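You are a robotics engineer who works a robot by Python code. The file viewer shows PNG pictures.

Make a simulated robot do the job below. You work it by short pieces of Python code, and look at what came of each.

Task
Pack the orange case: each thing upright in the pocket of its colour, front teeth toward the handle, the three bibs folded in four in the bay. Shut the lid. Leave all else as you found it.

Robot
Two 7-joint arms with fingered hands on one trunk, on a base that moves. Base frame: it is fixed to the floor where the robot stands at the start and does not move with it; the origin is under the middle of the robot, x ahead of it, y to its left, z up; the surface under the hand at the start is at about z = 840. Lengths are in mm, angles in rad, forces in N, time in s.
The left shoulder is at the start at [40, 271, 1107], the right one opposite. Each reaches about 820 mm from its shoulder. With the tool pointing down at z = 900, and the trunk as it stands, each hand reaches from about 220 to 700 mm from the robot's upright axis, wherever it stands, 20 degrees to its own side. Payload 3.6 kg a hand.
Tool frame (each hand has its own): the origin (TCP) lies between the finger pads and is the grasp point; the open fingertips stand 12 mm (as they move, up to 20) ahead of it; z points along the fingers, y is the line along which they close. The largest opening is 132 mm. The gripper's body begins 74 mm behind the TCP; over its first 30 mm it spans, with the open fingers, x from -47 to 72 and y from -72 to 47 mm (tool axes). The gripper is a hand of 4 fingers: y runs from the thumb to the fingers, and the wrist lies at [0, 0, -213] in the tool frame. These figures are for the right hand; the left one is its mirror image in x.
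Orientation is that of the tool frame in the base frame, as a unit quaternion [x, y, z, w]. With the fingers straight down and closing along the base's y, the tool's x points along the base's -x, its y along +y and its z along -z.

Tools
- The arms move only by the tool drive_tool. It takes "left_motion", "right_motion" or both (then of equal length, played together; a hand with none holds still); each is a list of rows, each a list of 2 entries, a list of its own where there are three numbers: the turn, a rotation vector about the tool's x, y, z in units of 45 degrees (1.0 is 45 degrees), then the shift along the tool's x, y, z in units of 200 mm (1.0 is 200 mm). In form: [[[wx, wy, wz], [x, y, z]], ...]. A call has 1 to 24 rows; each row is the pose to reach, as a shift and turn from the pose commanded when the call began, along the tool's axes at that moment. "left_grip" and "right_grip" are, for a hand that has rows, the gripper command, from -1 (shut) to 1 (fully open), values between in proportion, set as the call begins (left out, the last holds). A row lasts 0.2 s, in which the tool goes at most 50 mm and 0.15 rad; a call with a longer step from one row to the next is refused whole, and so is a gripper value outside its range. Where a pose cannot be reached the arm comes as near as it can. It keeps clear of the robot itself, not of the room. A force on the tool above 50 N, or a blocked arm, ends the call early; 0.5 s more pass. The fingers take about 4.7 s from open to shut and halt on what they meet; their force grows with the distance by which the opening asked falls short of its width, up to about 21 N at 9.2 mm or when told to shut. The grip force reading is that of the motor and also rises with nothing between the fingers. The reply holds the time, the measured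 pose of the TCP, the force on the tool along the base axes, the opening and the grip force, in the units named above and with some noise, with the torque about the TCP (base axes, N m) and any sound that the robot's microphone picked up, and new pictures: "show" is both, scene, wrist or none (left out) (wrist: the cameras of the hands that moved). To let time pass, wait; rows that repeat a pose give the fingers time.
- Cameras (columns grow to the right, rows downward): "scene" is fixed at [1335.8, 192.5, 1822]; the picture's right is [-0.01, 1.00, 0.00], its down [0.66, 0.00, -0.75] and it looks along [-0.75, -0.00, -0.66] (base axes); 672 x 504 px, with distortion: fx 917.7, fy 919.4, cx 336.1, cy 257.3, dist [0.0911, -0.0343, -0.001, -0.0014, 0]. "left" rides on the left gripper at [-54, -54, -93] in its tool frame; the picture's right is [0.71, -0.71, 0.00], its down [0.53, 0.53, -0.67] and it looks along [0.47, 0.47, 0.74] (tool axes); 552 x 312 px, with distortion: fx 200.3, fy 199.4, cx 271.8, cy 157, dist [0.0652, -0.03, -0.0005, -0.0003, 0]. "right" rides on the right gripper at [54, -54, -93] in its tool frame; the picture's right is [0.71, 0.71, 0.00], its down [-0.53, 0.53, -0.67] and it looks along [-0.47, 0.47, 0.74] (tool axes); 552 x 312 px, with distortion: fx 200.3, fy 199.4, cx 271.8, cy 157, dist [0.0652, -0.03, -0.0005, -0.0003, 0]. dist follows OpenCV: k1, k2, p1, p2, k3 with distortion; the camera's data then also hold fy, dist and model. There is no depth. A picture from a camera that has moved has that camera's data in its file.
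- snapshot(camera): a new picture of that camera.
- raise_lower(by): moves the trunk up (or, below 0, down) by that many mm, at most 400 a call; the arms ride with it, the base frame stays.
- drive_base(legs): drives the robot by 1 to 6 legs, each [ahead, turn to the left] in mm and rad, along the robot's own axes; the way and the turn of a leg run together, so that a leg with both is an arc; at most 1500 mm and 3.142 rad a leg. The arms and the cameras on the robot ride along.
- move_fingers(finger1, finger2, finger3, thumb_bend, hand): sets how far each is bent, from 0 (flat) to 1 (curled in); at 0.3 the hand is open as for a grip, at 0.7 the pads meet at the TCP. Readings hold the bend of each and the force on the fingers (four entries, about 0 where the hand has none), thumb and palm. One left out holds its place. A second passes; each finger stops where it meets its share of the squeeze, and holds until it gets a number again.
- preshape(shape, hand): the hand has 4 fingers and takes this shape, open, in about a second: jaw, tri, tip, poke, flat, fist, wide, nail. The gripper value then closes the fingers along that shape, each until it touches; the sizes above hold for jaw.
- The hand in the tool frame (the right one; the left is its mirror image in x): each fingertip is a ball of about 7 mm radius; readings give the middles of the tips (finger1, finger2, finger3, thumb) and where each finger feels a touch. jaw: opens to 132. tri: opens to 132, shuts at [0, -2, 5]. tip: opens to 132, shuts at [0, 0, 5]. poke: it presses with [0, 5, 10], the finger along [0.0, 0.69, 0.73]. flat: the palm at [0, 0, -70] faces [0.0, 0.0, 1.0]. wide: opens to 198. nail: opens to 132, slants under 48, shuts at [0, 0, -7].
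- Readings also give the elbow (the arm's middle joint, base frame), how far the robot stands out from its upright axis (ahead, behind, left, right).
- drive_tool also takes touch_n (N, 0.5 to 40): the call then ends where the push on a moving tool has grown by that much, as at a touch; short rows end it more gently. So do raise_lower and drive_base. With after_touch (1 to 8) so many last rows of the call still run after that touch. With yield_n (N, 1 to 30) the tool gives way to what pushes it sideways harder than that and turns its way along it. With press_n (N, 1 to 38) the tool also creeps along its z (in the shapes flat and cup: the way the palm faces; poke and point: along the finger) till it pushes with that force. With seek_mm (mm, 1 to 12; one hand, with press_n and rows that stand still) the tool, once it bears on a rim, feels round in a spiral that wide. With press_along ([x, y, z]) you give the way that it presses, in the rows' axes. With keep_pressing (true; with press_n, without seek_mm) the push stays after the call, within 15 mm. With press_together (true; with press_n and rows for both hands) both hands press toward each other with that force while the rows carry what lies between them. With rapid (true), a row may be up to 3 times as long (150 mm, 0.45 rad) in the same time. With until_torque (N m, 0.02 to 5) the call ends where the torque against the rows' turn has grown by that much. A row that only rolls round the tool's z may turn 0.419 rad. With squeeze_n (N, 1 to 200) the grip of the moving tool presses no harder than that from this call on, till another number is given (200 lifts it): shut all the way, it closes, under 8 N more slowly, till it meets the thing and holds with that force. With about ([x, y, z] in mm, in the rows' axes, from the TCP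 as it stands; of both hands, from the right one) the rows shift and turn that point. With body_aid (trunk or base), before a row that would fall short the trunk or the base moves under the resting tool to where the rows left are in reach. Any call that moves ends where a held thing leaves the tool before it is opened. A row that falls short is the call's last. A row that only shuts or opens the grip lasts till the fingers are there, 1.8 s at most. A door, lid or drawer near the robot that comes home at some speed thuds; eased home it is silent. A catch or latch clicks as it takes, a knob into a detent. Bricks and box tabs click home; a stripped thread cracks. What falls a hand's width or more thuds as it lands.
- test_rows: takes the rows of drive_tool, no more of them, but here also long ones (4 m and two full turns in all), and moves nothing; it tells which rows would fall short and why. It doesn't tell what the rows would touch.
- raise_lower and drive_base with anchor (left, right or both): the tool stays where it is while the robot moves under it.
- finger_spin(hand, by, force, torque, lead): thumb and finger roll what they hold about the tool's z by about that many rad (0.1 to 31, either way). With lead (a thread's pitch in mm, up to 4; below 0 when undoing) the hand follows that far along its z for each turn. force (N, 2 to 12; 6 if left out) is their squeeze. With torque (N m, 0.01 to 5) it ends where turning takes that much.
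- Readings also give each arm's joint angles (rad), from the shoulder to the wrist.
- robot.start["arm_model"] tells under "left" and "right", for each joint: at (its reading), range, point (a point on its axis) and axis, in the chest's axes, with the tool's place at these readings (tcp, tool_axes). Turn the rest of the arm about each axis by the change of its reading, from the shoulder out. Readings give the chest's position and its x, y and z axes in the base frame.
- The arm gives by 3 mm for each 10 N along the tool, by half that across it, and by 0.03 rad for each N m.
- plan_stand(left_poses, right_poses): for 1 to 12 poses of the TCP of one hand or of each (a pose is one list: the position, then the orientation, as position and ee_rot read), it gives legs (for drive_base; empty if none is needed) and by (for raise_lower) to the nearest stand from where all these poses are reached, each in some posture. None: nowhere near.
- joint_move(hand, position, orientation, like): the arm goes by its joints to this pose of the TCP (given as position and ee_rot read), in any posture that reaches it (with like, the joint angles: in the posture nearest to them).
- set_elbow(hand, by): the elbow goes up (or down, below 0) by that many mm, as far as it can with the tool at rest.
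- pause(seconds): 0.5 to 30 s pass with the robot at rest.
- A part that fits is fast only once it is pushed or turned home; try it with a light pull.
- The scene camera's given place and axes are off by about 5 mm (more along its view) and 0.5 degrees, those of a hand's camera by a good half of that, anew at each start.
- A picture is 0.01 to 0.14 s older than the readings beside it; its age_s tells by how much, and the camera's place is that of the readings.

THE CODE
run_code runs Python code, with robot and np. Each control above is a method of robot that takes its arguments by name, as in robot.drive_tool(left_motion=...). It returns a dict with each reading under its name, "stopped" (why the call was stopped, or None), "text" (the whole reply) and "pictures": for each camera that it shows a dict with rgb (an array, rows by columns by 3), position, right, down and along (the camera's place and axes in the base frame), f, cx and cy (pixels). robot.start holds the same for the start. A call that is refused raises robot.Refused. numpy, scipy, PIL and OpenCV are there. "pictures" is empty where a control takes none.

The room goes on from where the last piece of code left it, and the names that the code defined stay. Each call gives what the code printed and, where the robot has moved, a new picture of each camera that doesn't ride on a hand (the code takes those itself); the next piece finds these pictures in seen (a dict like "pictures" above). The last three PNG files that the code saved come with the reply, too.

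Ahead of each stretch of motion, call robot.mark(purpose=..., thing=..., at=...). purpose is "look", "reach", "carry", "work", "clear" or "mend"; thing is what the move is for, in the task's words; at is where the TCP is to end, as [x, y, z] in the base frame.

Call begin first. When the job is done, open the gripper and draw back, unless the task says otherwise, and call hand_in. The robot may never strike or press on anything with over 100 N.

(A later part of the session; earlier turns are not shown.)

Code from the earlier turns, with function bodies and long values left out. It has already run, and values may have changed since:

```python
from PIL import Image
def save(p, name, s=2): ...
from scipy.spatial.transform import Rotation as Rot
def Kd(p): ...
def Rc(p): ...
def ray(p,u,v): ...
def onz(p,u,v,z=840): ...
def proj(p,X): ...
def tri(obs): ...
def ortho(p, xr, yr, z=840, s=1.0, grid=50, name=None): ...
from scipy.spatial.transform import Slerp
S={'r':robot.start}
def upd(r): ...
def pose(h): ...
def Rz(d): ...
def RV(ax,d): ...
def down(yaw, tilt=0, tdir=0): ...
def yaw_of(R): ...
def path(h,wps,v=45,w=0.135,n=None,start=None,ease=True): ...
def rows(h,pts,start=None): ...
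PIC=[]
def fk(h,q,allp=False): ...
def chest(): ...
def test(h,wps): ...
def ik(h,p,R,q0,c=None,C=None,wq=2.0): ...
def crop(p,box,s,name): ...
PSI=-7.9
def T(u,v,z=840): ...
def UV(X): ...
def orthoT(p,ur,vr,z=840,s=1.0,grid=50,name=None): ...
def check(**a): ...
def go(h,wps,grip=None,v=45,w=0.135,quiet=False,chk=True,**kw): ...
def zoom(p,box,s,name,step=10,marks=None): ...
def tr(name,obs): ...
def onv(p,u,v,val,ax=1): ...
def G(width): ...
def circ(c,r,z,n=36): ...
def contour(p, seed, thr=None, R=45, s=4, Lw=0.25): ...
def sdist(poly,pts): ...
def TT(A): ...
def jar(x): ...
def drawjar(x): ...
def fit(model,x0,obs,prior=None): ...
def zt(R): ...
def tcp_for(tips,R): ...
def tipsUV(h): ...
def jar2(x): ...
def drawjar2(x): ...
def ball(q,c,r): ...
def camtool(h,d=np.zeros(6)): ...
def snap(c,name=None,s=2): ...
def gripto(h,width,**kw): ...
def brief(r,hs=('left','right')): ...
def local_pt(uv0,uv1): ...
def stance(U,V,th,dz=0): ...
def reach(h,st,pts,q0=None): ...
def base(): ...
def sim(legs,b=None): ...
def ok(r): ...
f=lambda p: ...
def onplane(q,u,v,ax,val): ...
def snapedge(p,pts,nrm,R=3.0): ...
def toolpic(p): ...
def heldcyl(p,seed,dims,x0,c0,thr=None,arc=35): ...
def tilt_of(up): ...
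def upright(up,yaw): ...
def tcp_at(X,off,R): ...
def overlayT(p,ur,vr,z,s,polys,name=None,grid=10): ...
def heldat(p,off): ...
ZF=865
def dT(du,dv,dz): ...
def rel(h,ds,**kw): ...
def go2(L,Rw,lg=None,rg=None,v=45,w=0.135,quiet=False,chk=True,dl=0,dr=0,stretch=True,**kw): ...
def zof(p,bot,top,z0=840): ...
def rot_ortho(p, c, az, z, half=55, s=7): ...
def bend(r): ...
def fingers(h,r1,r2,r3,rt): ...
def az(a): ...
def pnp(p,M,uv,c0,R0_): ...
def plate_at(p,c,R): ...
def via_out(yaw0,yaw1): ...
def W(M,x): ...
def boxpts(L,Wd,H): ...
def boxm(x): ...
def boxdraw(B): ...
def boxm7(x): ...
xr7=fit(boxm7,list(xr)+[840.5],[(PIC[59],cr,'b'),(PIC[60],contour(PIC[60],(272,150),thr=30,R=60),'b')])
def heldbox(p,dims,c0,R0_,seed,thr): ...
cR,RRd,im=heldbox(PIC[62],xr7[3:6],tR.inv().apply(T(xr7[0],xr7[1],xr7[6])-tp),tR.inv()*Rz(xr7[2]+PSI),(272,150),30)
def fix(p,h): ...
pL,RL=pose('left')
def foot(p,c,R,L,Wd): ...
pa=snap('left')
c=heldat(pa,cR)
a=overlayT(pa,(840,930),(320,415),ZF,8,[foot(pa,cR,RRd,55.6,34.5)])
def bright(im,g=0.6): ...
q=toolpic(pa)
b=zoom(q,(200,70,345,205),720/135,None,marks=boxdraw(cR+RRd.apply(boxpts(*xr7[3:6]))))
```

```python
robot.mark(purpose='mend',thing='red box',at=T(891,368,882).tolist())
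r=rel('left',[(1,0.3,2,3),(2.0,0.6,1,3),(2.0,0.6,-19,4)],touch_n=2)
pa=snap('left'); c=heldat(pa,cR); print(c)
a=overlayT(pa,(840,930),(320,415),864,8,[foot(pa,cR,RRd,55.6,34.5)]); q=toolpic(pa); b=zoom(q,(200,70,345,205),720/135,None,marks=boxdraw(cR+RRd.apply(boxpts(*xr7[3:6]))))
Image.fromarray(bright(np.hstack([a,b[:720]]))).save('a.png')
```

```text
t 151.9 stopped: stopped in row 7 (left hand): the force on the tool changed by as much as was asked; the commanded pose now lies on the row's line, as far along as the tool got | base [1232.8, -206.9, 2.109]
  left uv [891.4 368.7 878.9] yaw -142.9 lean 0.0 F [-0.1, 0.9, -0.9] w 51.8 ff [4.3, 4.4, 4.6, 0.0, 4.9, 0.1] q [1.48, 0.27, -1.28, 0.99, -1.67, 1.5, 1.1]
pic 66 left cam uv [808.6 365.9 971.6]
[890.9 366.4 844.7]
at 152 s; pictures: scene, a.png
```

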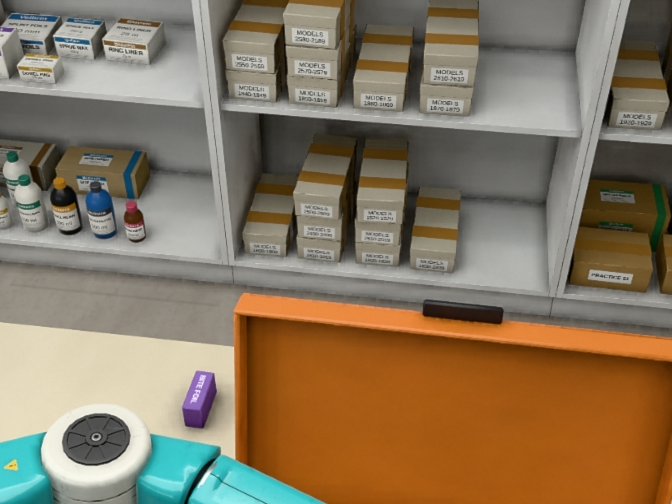

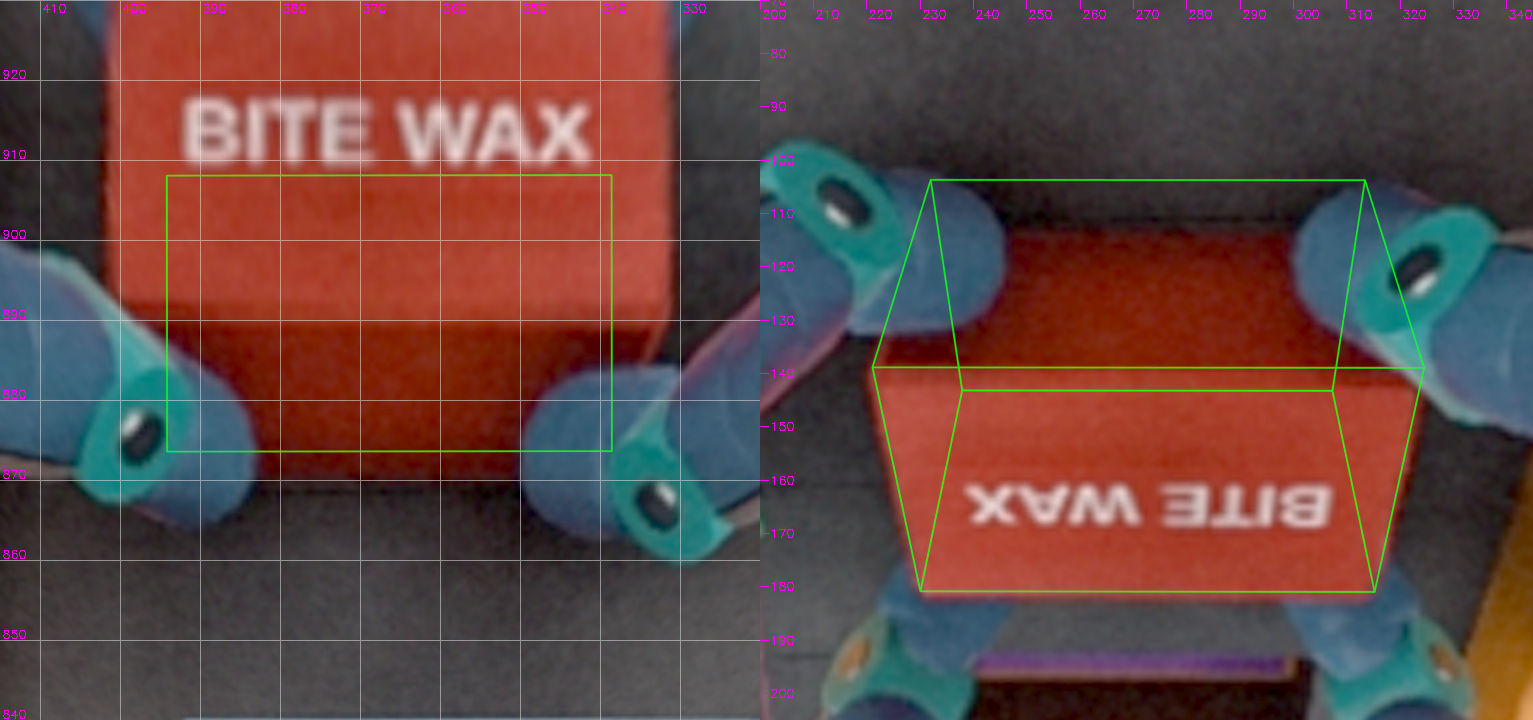

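```python
robot.mark(purpose='clear',thing='red box',at=T(890,368,960).tolist())
r=gripto('left',64)
pa=snap('left','a.png')
pL,RL=pose('left'); Rq=down(126)
robot.mark(purpose='reach',thing='purple box',at=T(525,72,872).tolist())
r=ok(go('left',[(pL+[0,0,75],RL,25),(T(880,250,975),down(205)),(T(800,40,980),down(170)),(T(640,10,980),down(140)),(T(528,68,975),Rq),(T(525,70,960),Rq)]))
pb=snap('left','b.png')
```

```text
t 153.0 stopped: None | base [1232.8, -206.9, 2.109]
  left uv [890.7 368.6 878.1] yaw -142.9 lean 0.0 F [0.1, 1.0, -0.6] w 64.0 ff [0.0, 0.1, 0.1, 0.1, 0.0, 0.0] q [1.48, 0.28, -1.28, 0.99, -1.67, 1.49, 1.1]
pic 67 left cam uv [808.  365.4 970.9]
t 157.1 stopped: None | base [1232.9, -207.0, 2.109]
  left uv [525.2  70.6 960.7] yaw -233.9 lean 0.3 F [0.3, 0.8, -0.8] w 64.0 ff [0.1, 0.1, 0.1, 0.0, 0.0, 0.1] q [1.24, 1.23, -1.06, 1.14, -1.56, 1.62, -1.3]
pic 68 left cam uv [ 524.4  150.3 1053.5]
at 157 s; pictures: scene, a.png, b.png
```

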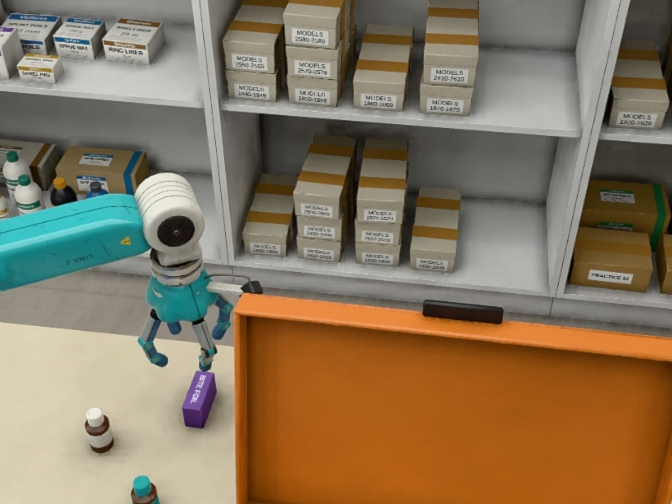

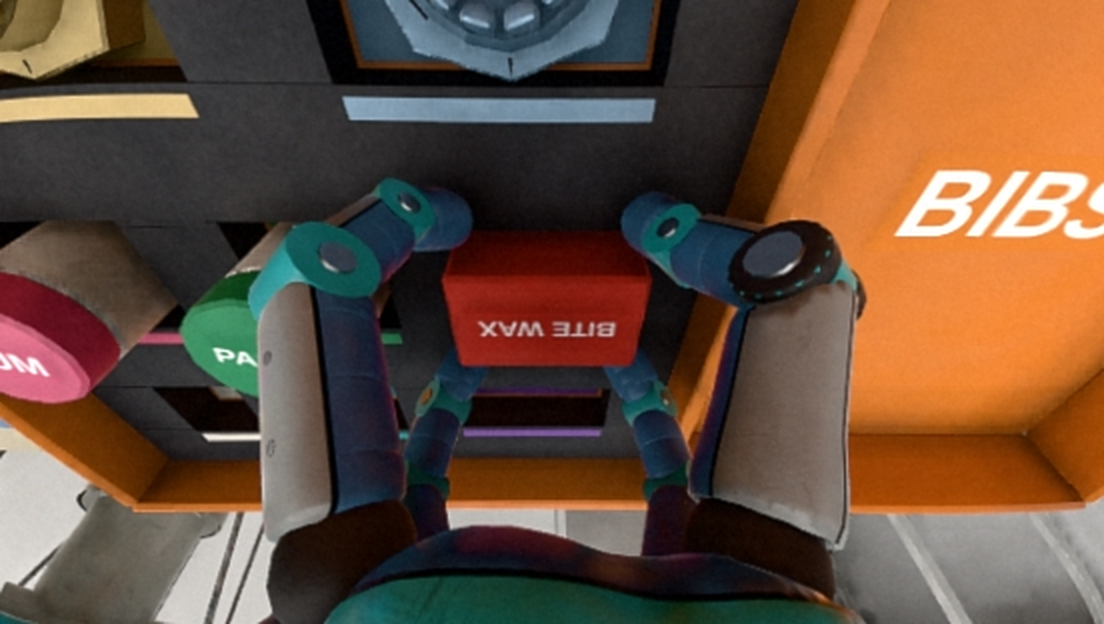

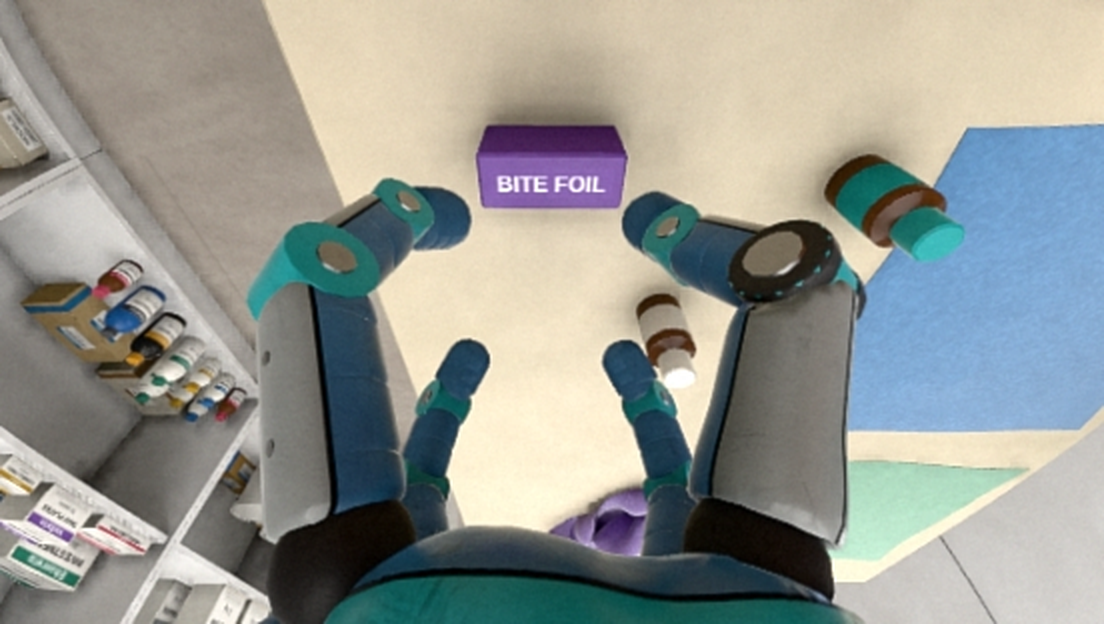

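```python
def refined(p,cp,R=2.0):
    t=np.roll(cp,-3,0)-np.roll(cp,3,0); t/=np.linalg.norm(t,axis=1)[:,None]+1e-9
    return snapedge(p,cp[::2],np.stack([t[:,1],-t[:,0]],1)[::2],R)[0]
pq=PIC[68]; cq=refined(pq,contour(pq,(275,81),thr=30,R=55))
xq=fit(boxm,[525,70,-1,65,25,40],[(pq,cq,'b')])
Rq=down(xq[2]+90+45+PSI)
r=ok(go('left',[(T(xq[0],xq[1],905),Rq,28),(T(xq[0],xq[1],873),Rq,16)]))
pa=snap('left')
xq7=fit(boxm7,list(xq)+[840.5],[(pq,cq,'b'),(pa,refined(pa,contour(pa,(275,145),thr=30,R=70)),'b')])
r=gripto('left',0,squeeze_n=5); print(r.get('left_touch'),r['left_fingertips'])
pb=snap('left')
robot.mark(purpose='carry',thing='purple box',at=T(965,361,880).tolist())
r=rel('left',[(0,0,15,6)])
pc=snap('left')
Image.fromarray(np.hstack([zoom(pa,(205,80,345,200),4,None,marks=boxdraw(boxm7(xq7)['b']))]+[zoom(p,(205,80,345,200),4,None) for p in (pb,pc)])).save('a.png')
```

```text
fit [526.4  73.   -1.3  64.   23.2  41.5] rms px [0.17]
t 158.2 stopped: None | base [1232.8, -206.9, 2.109]
  left uv [526.   71.9 872.9] yaw -234.4 lean 0.1 F [0.1, 0.7, -0.6] w 64.0 ff [0.0, 0.0, 0.1, 0.0, 0.0, 0.0] q [1.1, 1.16, -1.09, 1.12, -1.6, 1.45, -1.31]
pic 69 left cam uv [526.3 152.2 965.3]
fit [526.3  72.9  -2.7  62.7  23.5  41.6 840.2] rms px [0.61, 4.92]
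t 160.0 stopped: None | base [1232.8, -206.9, 2.109]
  left uv [526.1  71.9 873.2] yaw -234.4 lean 0.1 F [-0.2, 0.8, -0.5] w 39.2 ff [4.7, 4.6, 2.8, 0.0, 2.8, 0.1] q [1.1, 1.16, -1.09, 1.12, -1.6, 1.45, -1.31]
[[-21.7, 2.3, 5.2], [-3.1, 21.3, 4.6], [21.1, -2.4, 4.8], [3.7, -21.5, 4.3]] [[-25.1, 0.3, 4.6], [-0.4, 24.6, 5.0], [25.1, -0.1, 5.3], [0.2, -26.1, 4.0]]
pic 70 left cam uv [526.3 152.1 965.8]
t 161.0 stopped: None | base [1232.8, -206.9, 2.109]
  left uv [526.1  72.  887.9] yaw -234.4 lean 0.1 F [-0.1, 0.9, -1.2] w 39.2 ff [4.8, 4.6, 2.9, 0.1, 2.8, 0.1] q [1.12, 1.18, -1.08, 1.13, -1.59, 1.48, -1.31]
pic 71 left cam uv [526.3 152.1 980.4]
at 161 s; pictures: scene, a.png
```

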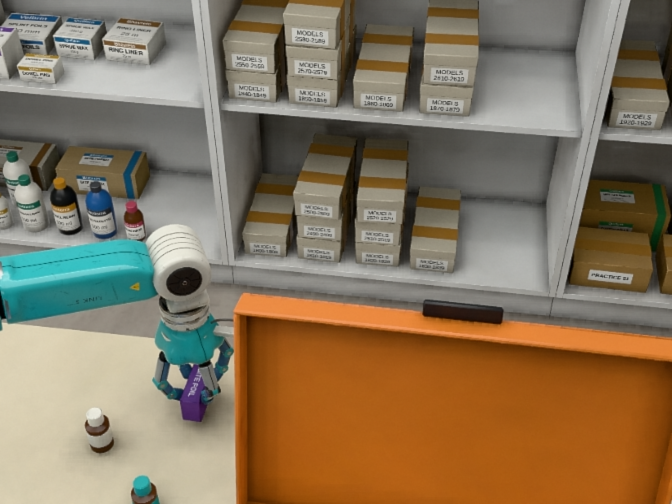

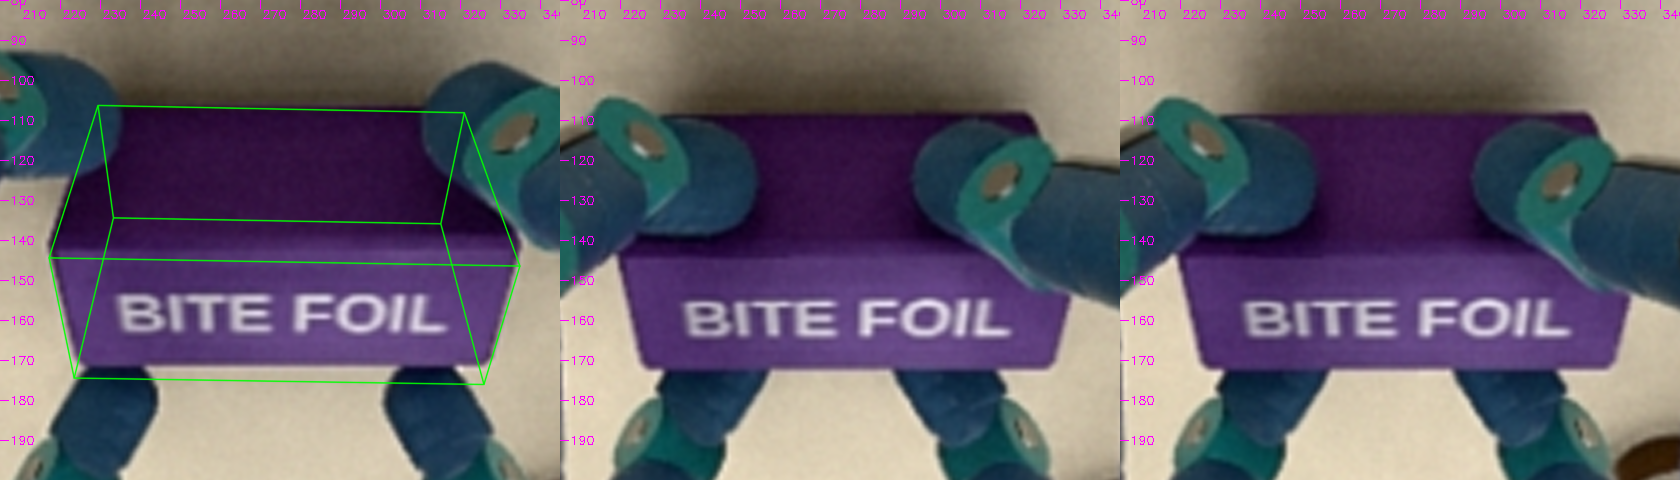

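```python
cQ=np.array([0.,0,32.9]); RQ=down(90+45+PSI).inv()*Rz(PSI)
Rpl=Rz(PSI+90)*RQ.inv(); pL,RL=pose('left'); mid=Slerp([0,1],Rot.concatenate([RL,Rpl])); print(yaw_of(Rpl))
pR,RR=pose('right')
r=ok(go2([(pL+[0,0,65],RL,25),(T(560,20,985),RL),(T(780,20,990),mid(0.4)),(T(940,200,990),mid(0.85)),(T(965,345,985),Rpl),(tcp_at(T(965,361,945),cQ,Rpl),Rpl,30)],[(T(1200,400,1010),RR)],v=40,stretch=False))
pa=snap('left','a.png'); print(heldat(pa,cQ))
ZF=864
overlayT(pa,(920,1010),(290,430),ZF,7,[foot(pa,cQ,RQ,65,25)],'b.png');
```

```text
-142.9
t 165.7 stopped: None | base [1232.8, -207.0, 2.109]
  left uv [965.  361.8 977.6] yaw -143.0 lean 0.0 F [0.0, 0.6, -1.1] w 39.2 ff [4.6, 4.9, 3.4, 0.0, 3.5, 0.1] q [1.66, 0.27, -1.22, 1.14, -1.55, 1.64, 1.31]
  right uv [1200.2  399.5 1010. ] yaw -232.9 lean 0.6 F [-0.4, 0.0, -0.1] w 53.3 ff [0.0, 0.0, 0.0, 0.0, 0.1, 0.0] q [1.53, 1.25, -1.2, 2.18, 1.8, -1.55, -0.42]
pic 72 left cam uv [ 882.1  358.8 1070.5]
[964.8 359.5 944.9]
at 166 s; pictures: scene, a.png, b.png
```

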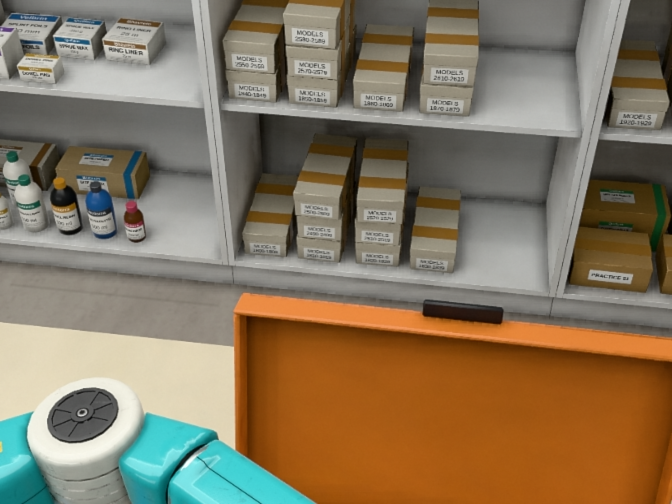

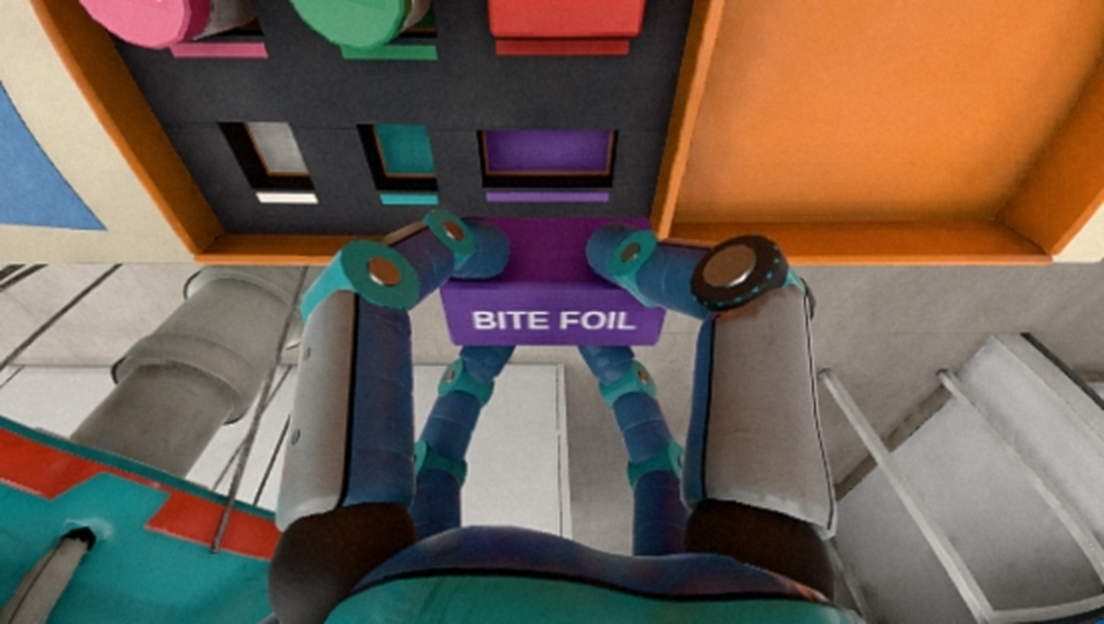

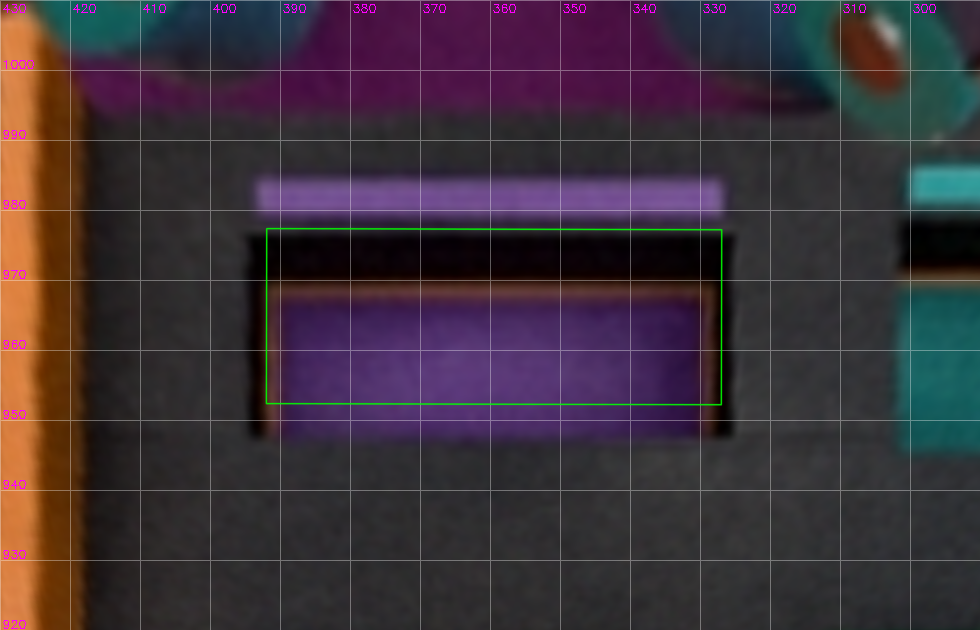

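```python
r=ok(rel('left',[(-2.0,0.2,-52,25),(-2.0,0.2,-74,12)]))
pa=snap('left'); print(heldat(pa,cQ))
Image.fromarray(bright(overlayT(pa,(905,1000),(290,430),ZF,7,[foot(pa,cQ,RQ,65,25)]))).save('b.png')
```

```text
t 167.0 stopped: None | base [1232.8, -206.9, 2.109]
  left uv [963.4 363.  903.9] yaw -143.0 lean 0.1 F [0.2, 0.9, -1.0] w 38.9 ff [4.3, 4.5, 3.5, 0.0, 3.5, 0.1] q [1.55, 0.23, -1.29, 1.14, -1.63, 1.52, 1.31]
pic 73 left cam uv [880.5 359.9 996.7]
[963. 361. 871.]
at 167 s; pictures: scene, b.png
```

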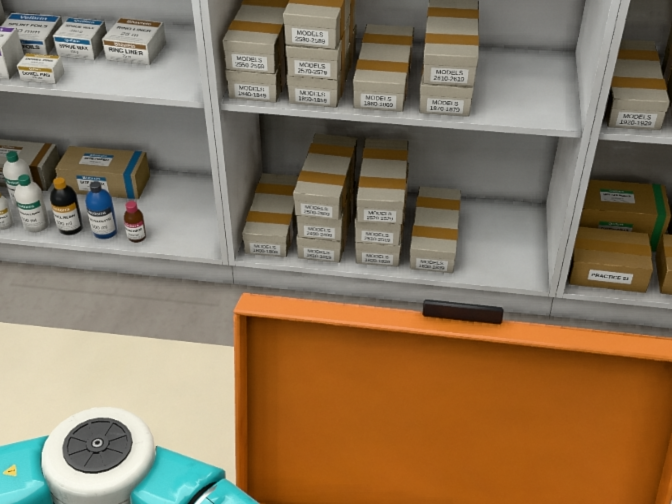

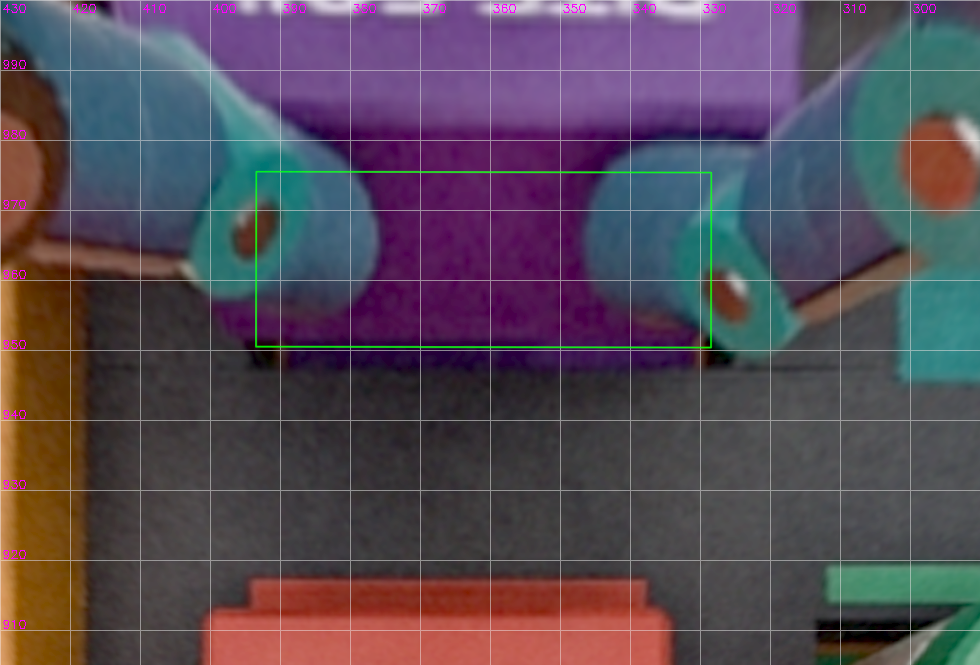

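```python
q=toolpic(pa); dv=np.array([1,1,0])/np.sqrt(2)
def lat(u,v,z):
    X=onplane(q,u,v,2,z); return round(float(X@dv),1)
e,_=snapedge(q,np.array([(u,108.5) for u in (262,272,282)]),np.array([(0,1.)]*3),3); e2,_=snapedge(q,np.array([(u,172.) for u in (262,272,282)]),np.array([(0,1.)]*3),3); print(e[:,1],e2[:,1])
for zb in (31,33,35): print(zb,'near bottom',lat(272,e[:,1].mean(),zb),'near top',lat(272,143,zb-40),'far top',lat(272,e2[:,1].mean(),zb-40))
print('red'); 
for zb in (31,33,35): print(zb,'near bottom',lat(272,103.7,zb),'near top',lat(272,137.5,zb-40),'far top',lat(272,181,zb-40))
Image.fromarray(bright(np.hstack([zoom(PIC[71],(205,80,345,200),6,None),zoom(pa,(205,80,345,200),6,None)]))).save('b.png')
```

```text
[108. 108. 108.] [172. 172. 172.]
31 near bottom -15.8 near top -17.0 far top 5.3
33 near bottom -14.8 near top -15.4 far top 7.4
35 near bottom -13.7 near top -13.8 far top 9.5
red
31 near bottom -19.0 near top -20.6 far top 13.6
33 near bottom -18.0 near top -19.1 far top 15.9
35 near bottom -17.0 near top -17.6 far top 18.2
at 167 s; pictures: b.png
```

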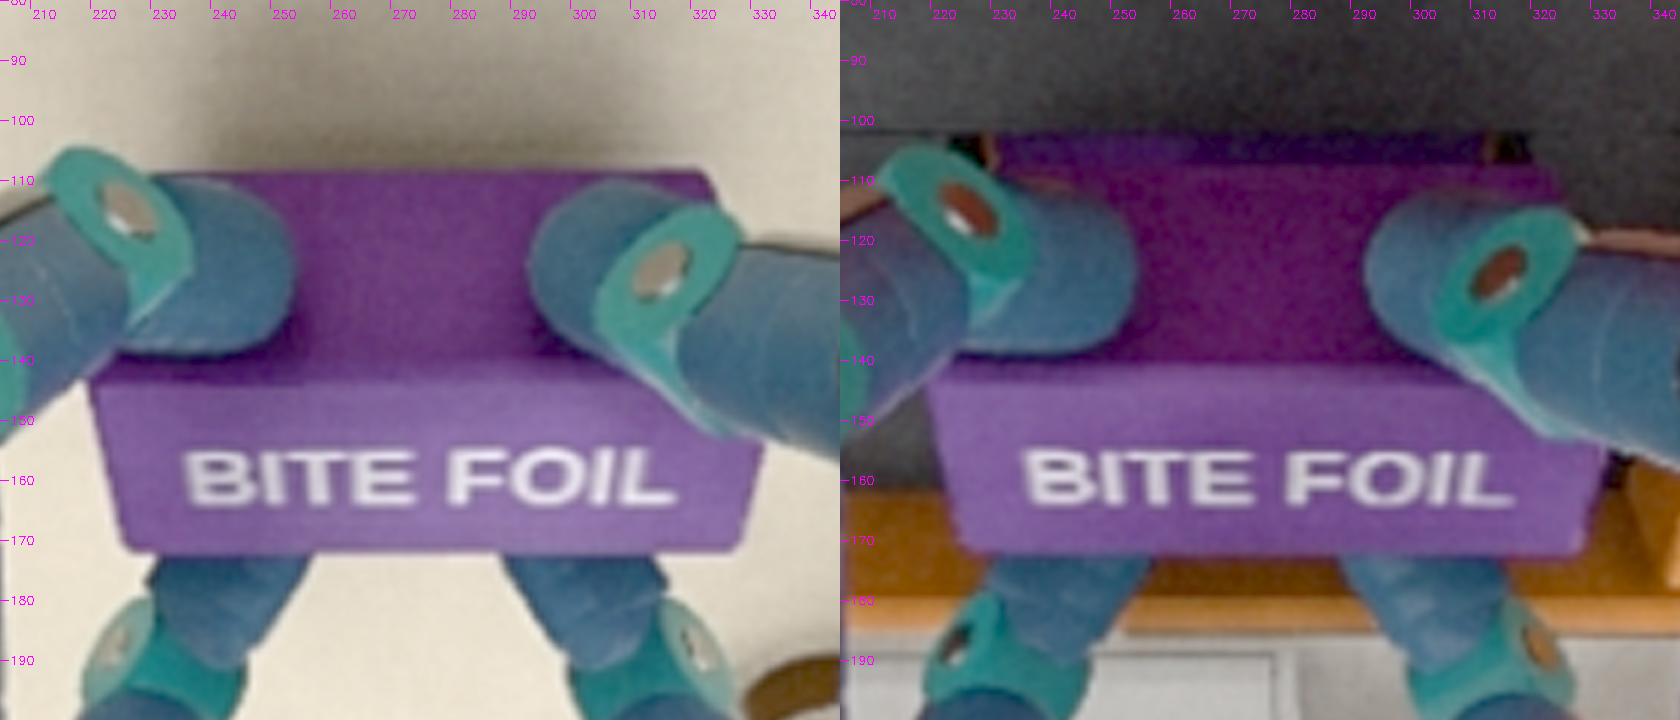

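```python
r=rel('left',[(0.8,-1.5,-2,3),(0.8,-1.5,-29,5)],touch_n=2)
pa=snap('left','a.png'); c=heldat(pa,cQ); print(c)
```

```text
t 168.2 stopped: stopped in row 4 (left hand): the force on the tool changed by as much as was asked; the commanded pose now lies on the row's line, as far along as the tool got | base [1232.8, -206.9, 2.109]
  left uv [963.3 360.6 898. ] yaw -143.0 lean 0.2 F [-0.2, 0.9, -1.1] w 38.9 ff [5.3, 5.3, 4.2, 0.0, 4.2, 0.0] q [1.54, 0.24, -1.3, 1.15, -1.64, 1.51, 1.31]
pic 74 left cam uv [880.4 357.5 990.9]
[962.9 358.6 865.2]
at 168 s; pictures: scene, a.png
```

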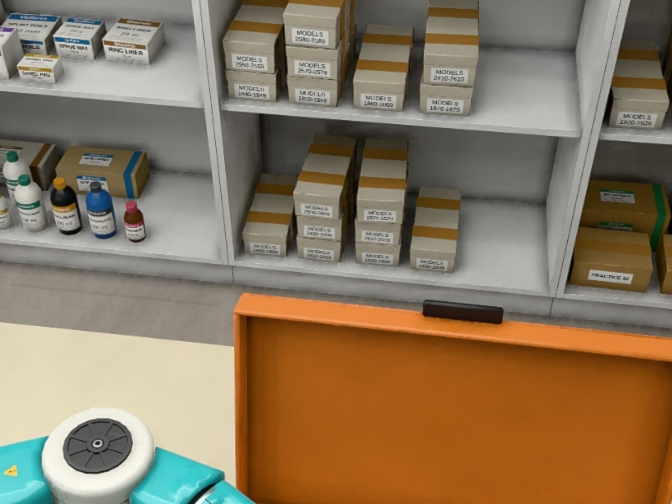

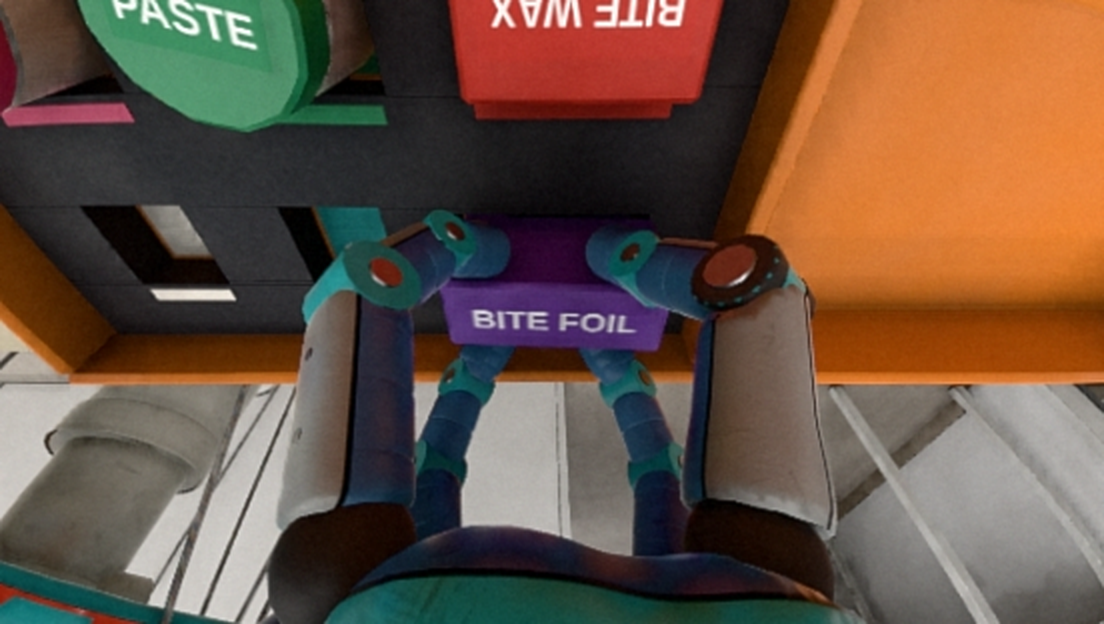

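```python
Image.fromarray(bright(np.hstack([zoom(PIC[73],(205,85,345,190),6,None),zoom(pa,(205,85,345,190),6,None)]),0.5)).save('b.png')
```

```text
at 168 s; pictures: b.png
```

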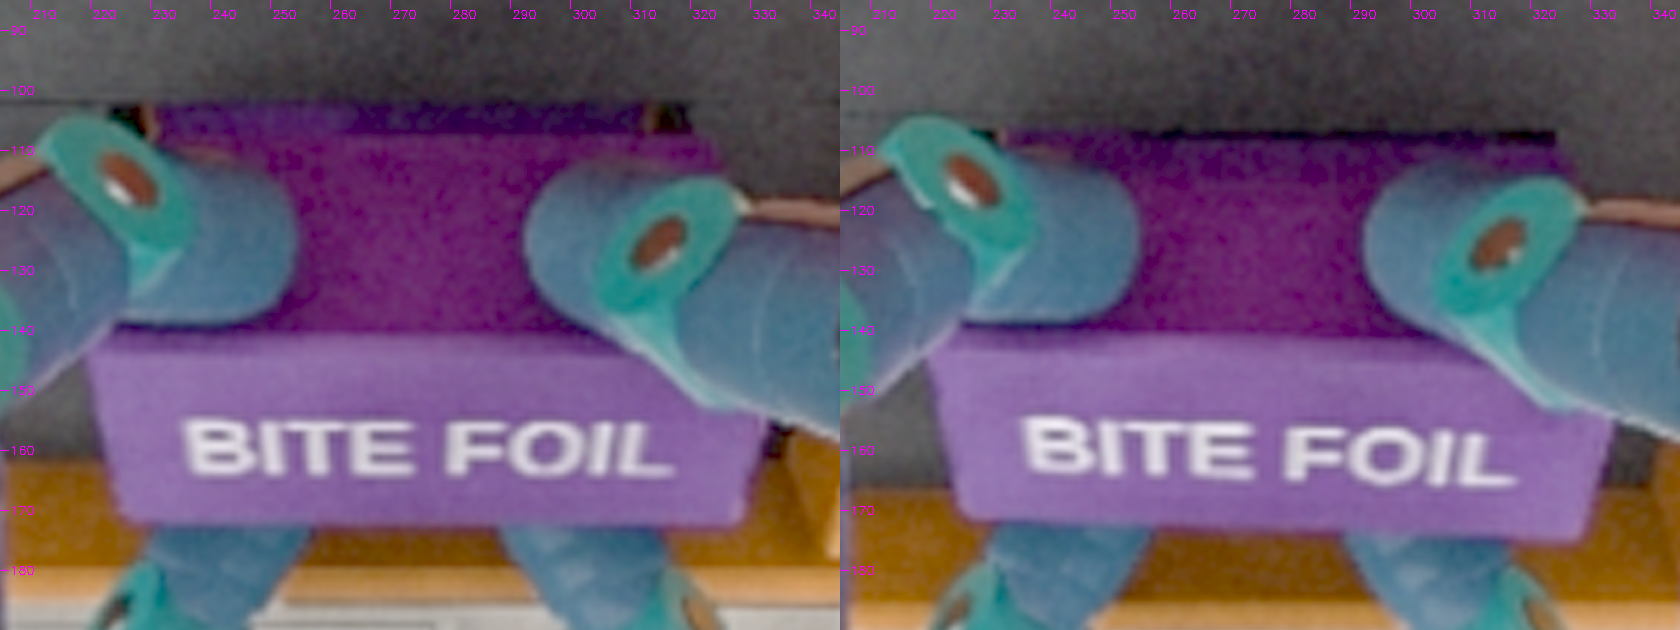

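```python
robot.mark(purpose='mend',thing='purple box',at=T(964,358,880).tolist())
r=rel('left',[(0.5,-1.2,2,3),(1.0,-2.4,1,3),(1.0,-2.4,-22,4)],touch_n=2)
pa=snap('left','a.png'); c=heldat(pa,cQ); print(c)
```

```text
t 170.4 stopped: stopped in row 8 (left hand): the force on the tool changed by as much as was asked; the commanded pose now lies on the row's line, as far along as the tool got | base [1232.8, -206.9, 2.109]
  left uv [964.5 358.6 881.6] yaw -143.0 lean 0.1 F [0.4, 1.0, 0.1] w 38.9 ff [5.0, 5.2, 3.3, 0.1, 3.5, 0.0] q [1.52, 0.23, -1.32, 1.15, -1.65, 1.49, 1.32]
pic 75 left cam uv [881.8 355.7 974.6]
[964.2 356.7 848.8]
at 170 s; pictures: scene, a.png
```

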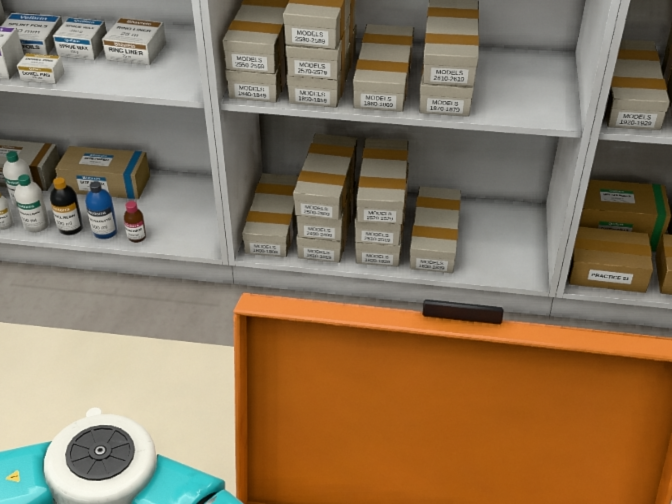

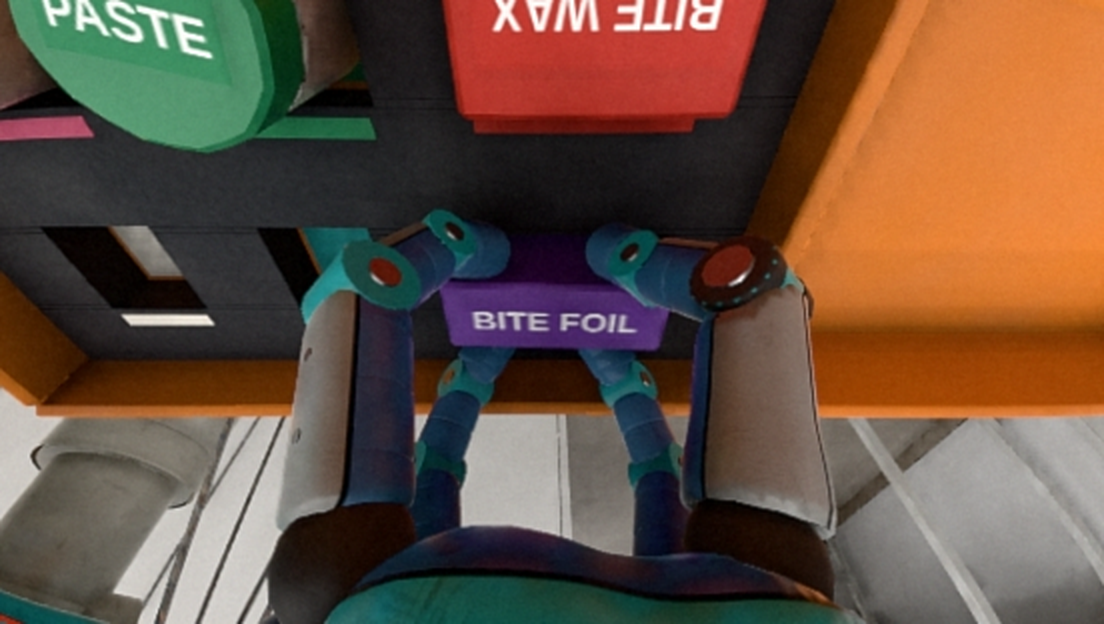

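```python
robot.mark(purpose='clear',thing='purple box',at=T(964,358,960).tolist())
r=gripto('left',53)
pL,RL=pose('left'); Rt=down(217.1)
robot.mark(purpose='reach',thing='teal bottle',at=T(690,48,875).tolist())
r=ok(go('left',[(pL+[0,0,70],RL,25),(T(930,220,980),Rt),(T(790,65,985),Rt),(T(700,50,975),Rt),(T(690,48,960),Rt)]))
pb=snap('left','b.png')
zoom(pb,(230,40,320,130),8,'a.png');
```

```text
t 171.6 stopped: None | base [1232.8, -206.9, 2.109]
  left uv [964.2 358.5 881.3] yaw -143.0 lean 0.1 F [0.1, 1.1, -0.7] w 54.4 ff [0.0, 0.1, 0.0, 0.0, 0.0, 0.0] q [1.52, 0.23, -1.32, 1.15, -1.66, 1.49, 1.32]
t 175.5 stopped: None | base [1232.8, -207.0, 2.109]
  left uv [691.9  47.5 960.4] yaw -142.9 lean 0.4 F [0.1, 1.2, -0.7] w 54.4 ff [0.0, 0.1, 0.0, 0.0, 0.0, 0.1] q [1.16, 1.48, -1.05, 1.97, -1.47, 1.52, 0.87]
pic 76 left cam uv [ 609.4   44.1 1053.7]
at 176 s; pictures: scene, b.png, a.png
```

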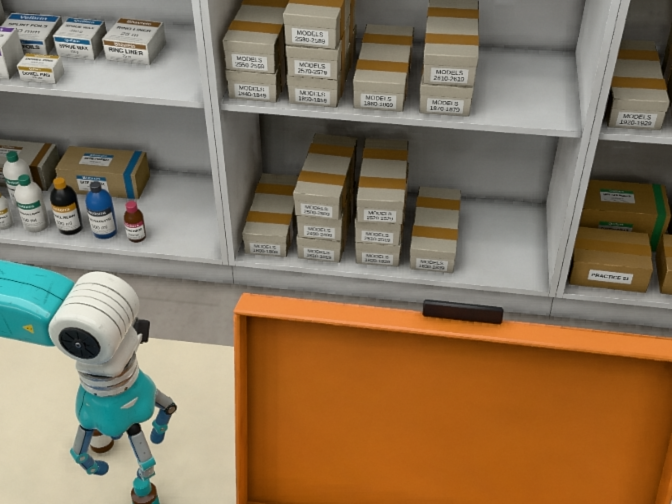

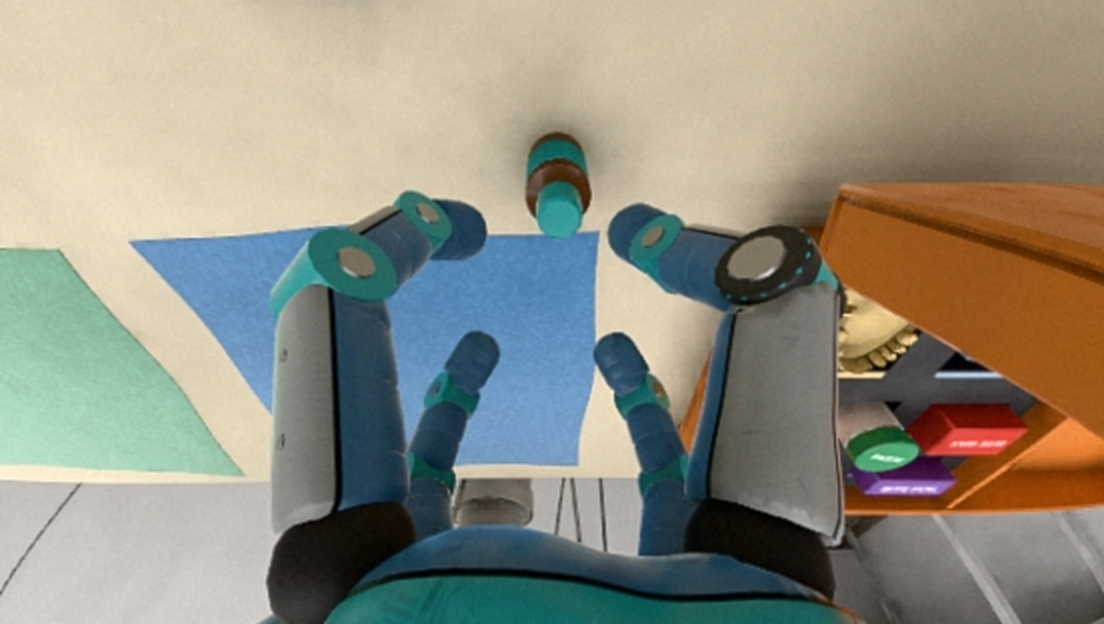

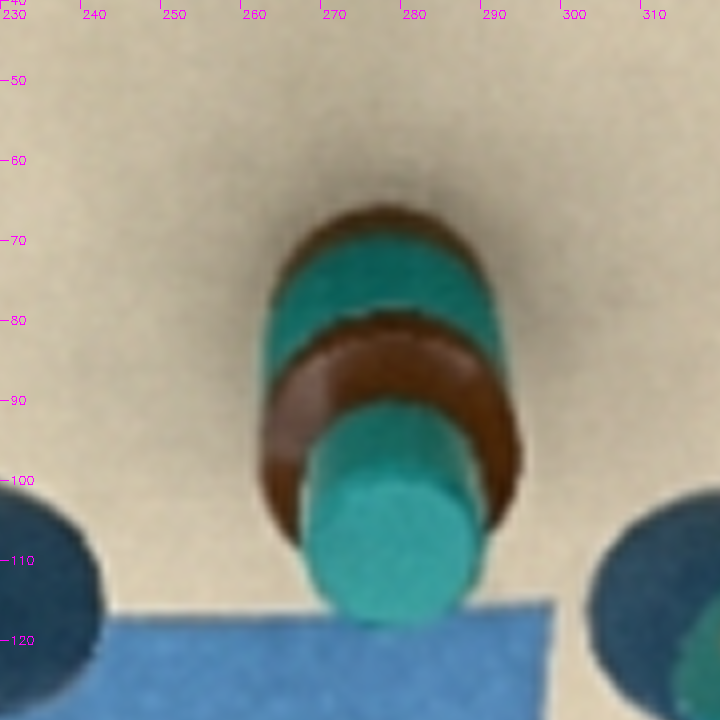

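```python
def bottle(x):
    u,v,rb,hb,z0=x
    return {'cap':TT(np.vstack([circ((u,v),9,z0+63),circ((u,v),9,z0+47.5)])),'body':TT(np.vstack([circ((u,v),rb,z0),circ((u,v),rb,z0+hb)]))}
xb=fit(bottle,[692,49,14.2,40,839.5],[(pb,[(268,106),(270,113.5),(279,118.6),(288,114),(290.7,105),(279,89.8)],'cap'),(pb,[(278,65.6),(270,68),(287,69),(264,77),(291.7,77),(262.3,95),(295.3,96),(264,103),(293.5,103)],'body')],[30,30,2,5,1])
r=ok(go('left',[(T(xb[0],xb[1],915),Rt,25),(T(xb[0],xb[1],874),Rt,16)]))
pa=snap('left')
r=gripto('left',0,squeeze_n=10); print(r.get('left_touch'),r['left_fingertips'])
pb=snap('left'); zg=UV(pose('left')[0])[2]
robot.mark(purpose='carry',thing='teal bottle',at=T(962,285,882).tolist())
r=rel('left',[(0,0,15,6)])
pc=snap('left')
Image.fromarray(np.hstack([zoom(p,(225,85,325,205),5,None) for p in (pa,pb,pc)])).save('a.png')
```

```text
fit [691.   51.3  14.7  41.7 839.5] rms px [0.56, 0.32]
t 177.7 stopped: None | base [1232.8, -206.9, 2.109]
  left uv [690.8  50.8 873.8] yaw -142.9 lean 0.4 F [0.2, 0.9, -0.9] w 54.4 ff [0.0, 0.0, 0.1, 0.1, 0.0, 0.0] q [1.04, 1.39, -1.16, 1.93, -1.62, 1.36, 0.88]
pic 77 left cam uv [607.5  48.5 966. ]
t 179.6 stopped: None | base [1232.8, -206.9, 2.109]
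  left uv [690.9  50.3 873.8] yaw -142.9 lean 0.4 F [0.2, 1.0, -0.7] w 25.5 ff [9.2, 9.0, 9.8, 0.0, 9.5, 0.0] q [1.04, 1.4, -1.16, 1.93, -1.62, 1.36, 0.88]
[[-14.9, -0.1, 5.5], [0.2, 15.3, 4.7], [14.5, 0.4, 5.3], [0.2, -13.9, 4.3]] [[-19.0, 0.5, 5.3], [-0.1, 19.4, 5.0], [18.7, 0.6, 5.2], [-0.4, -17.7, 5.4]]
pic 78 left cam uv [607.7  47.6 966.1]
t 180.7 stopped: None | base [1232.8, -206.9, 2.109]
  left uv [691.1  50.2 888.9] yaw -142.9 lean 0.4 F [0.2, 1.0, -1.7] w 25.5 ff [9.1, 8.8, 9.7, 0.0, 9.2, 0.1] q [1.06, 1.41, -1.14, 1.94, -1.59, 1.39, 0.88]
pic 79 left cam uv [607.7  47.4 981.3]
at 181 s; pictures: scene, a.png
```

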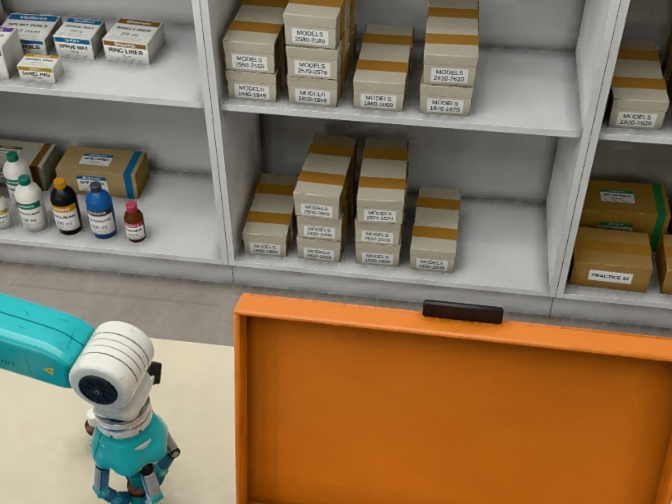

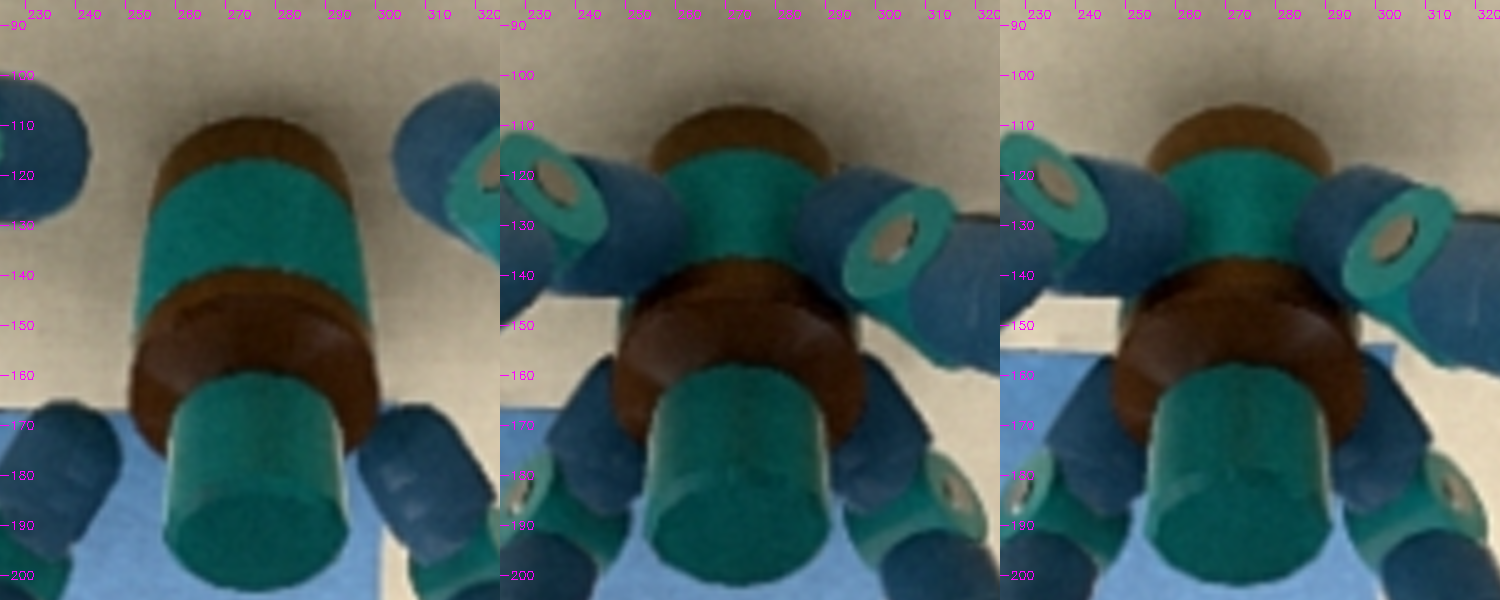

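```python
q=toolpic(pc); X=onplane(q,273,106,2,34.3); cT=X+14.7*dv; print(X,cT)
pL,RL=pose('left')
r=ok(go('left',[(pL+[0,0,65],RL,25),(T(790,70,990),Rt),(T(945,215,990),Rt),(tcp_at(T(962.5,285,945),cT,Rt),Rt,30)],v=40))
pa=snap('left'); c=heldat(pa,cT); print(c)
Image.fromarray(bright(overlayT(pa,(920,1010),(190,330),ZF,7,[circ(c,14.7,0)]))).save('b.png')
```

```text
[-11.1 -11.   34.3] [-0.7 -0.6 34.3]
t 184.0 stopped: None | base [1232.8, -207.0, 2.109]
  left uv [962.8 286.2 979.2] yaw -143.0 lean 0.2 F [0.0, 0.8, -0.9] w 25.5 ff [9.1, 8.9, 9.7, 0.0, 9.2, 0.0] q [1.59, 0.48, -1.2, 1.59, -1.53, 1.64, 1.54]
pic 80 left cam uv [ 880.2  283.4 1072.1]
[961.7 284.2 944.9]
at 184 s; pictures: scene, b.png
```

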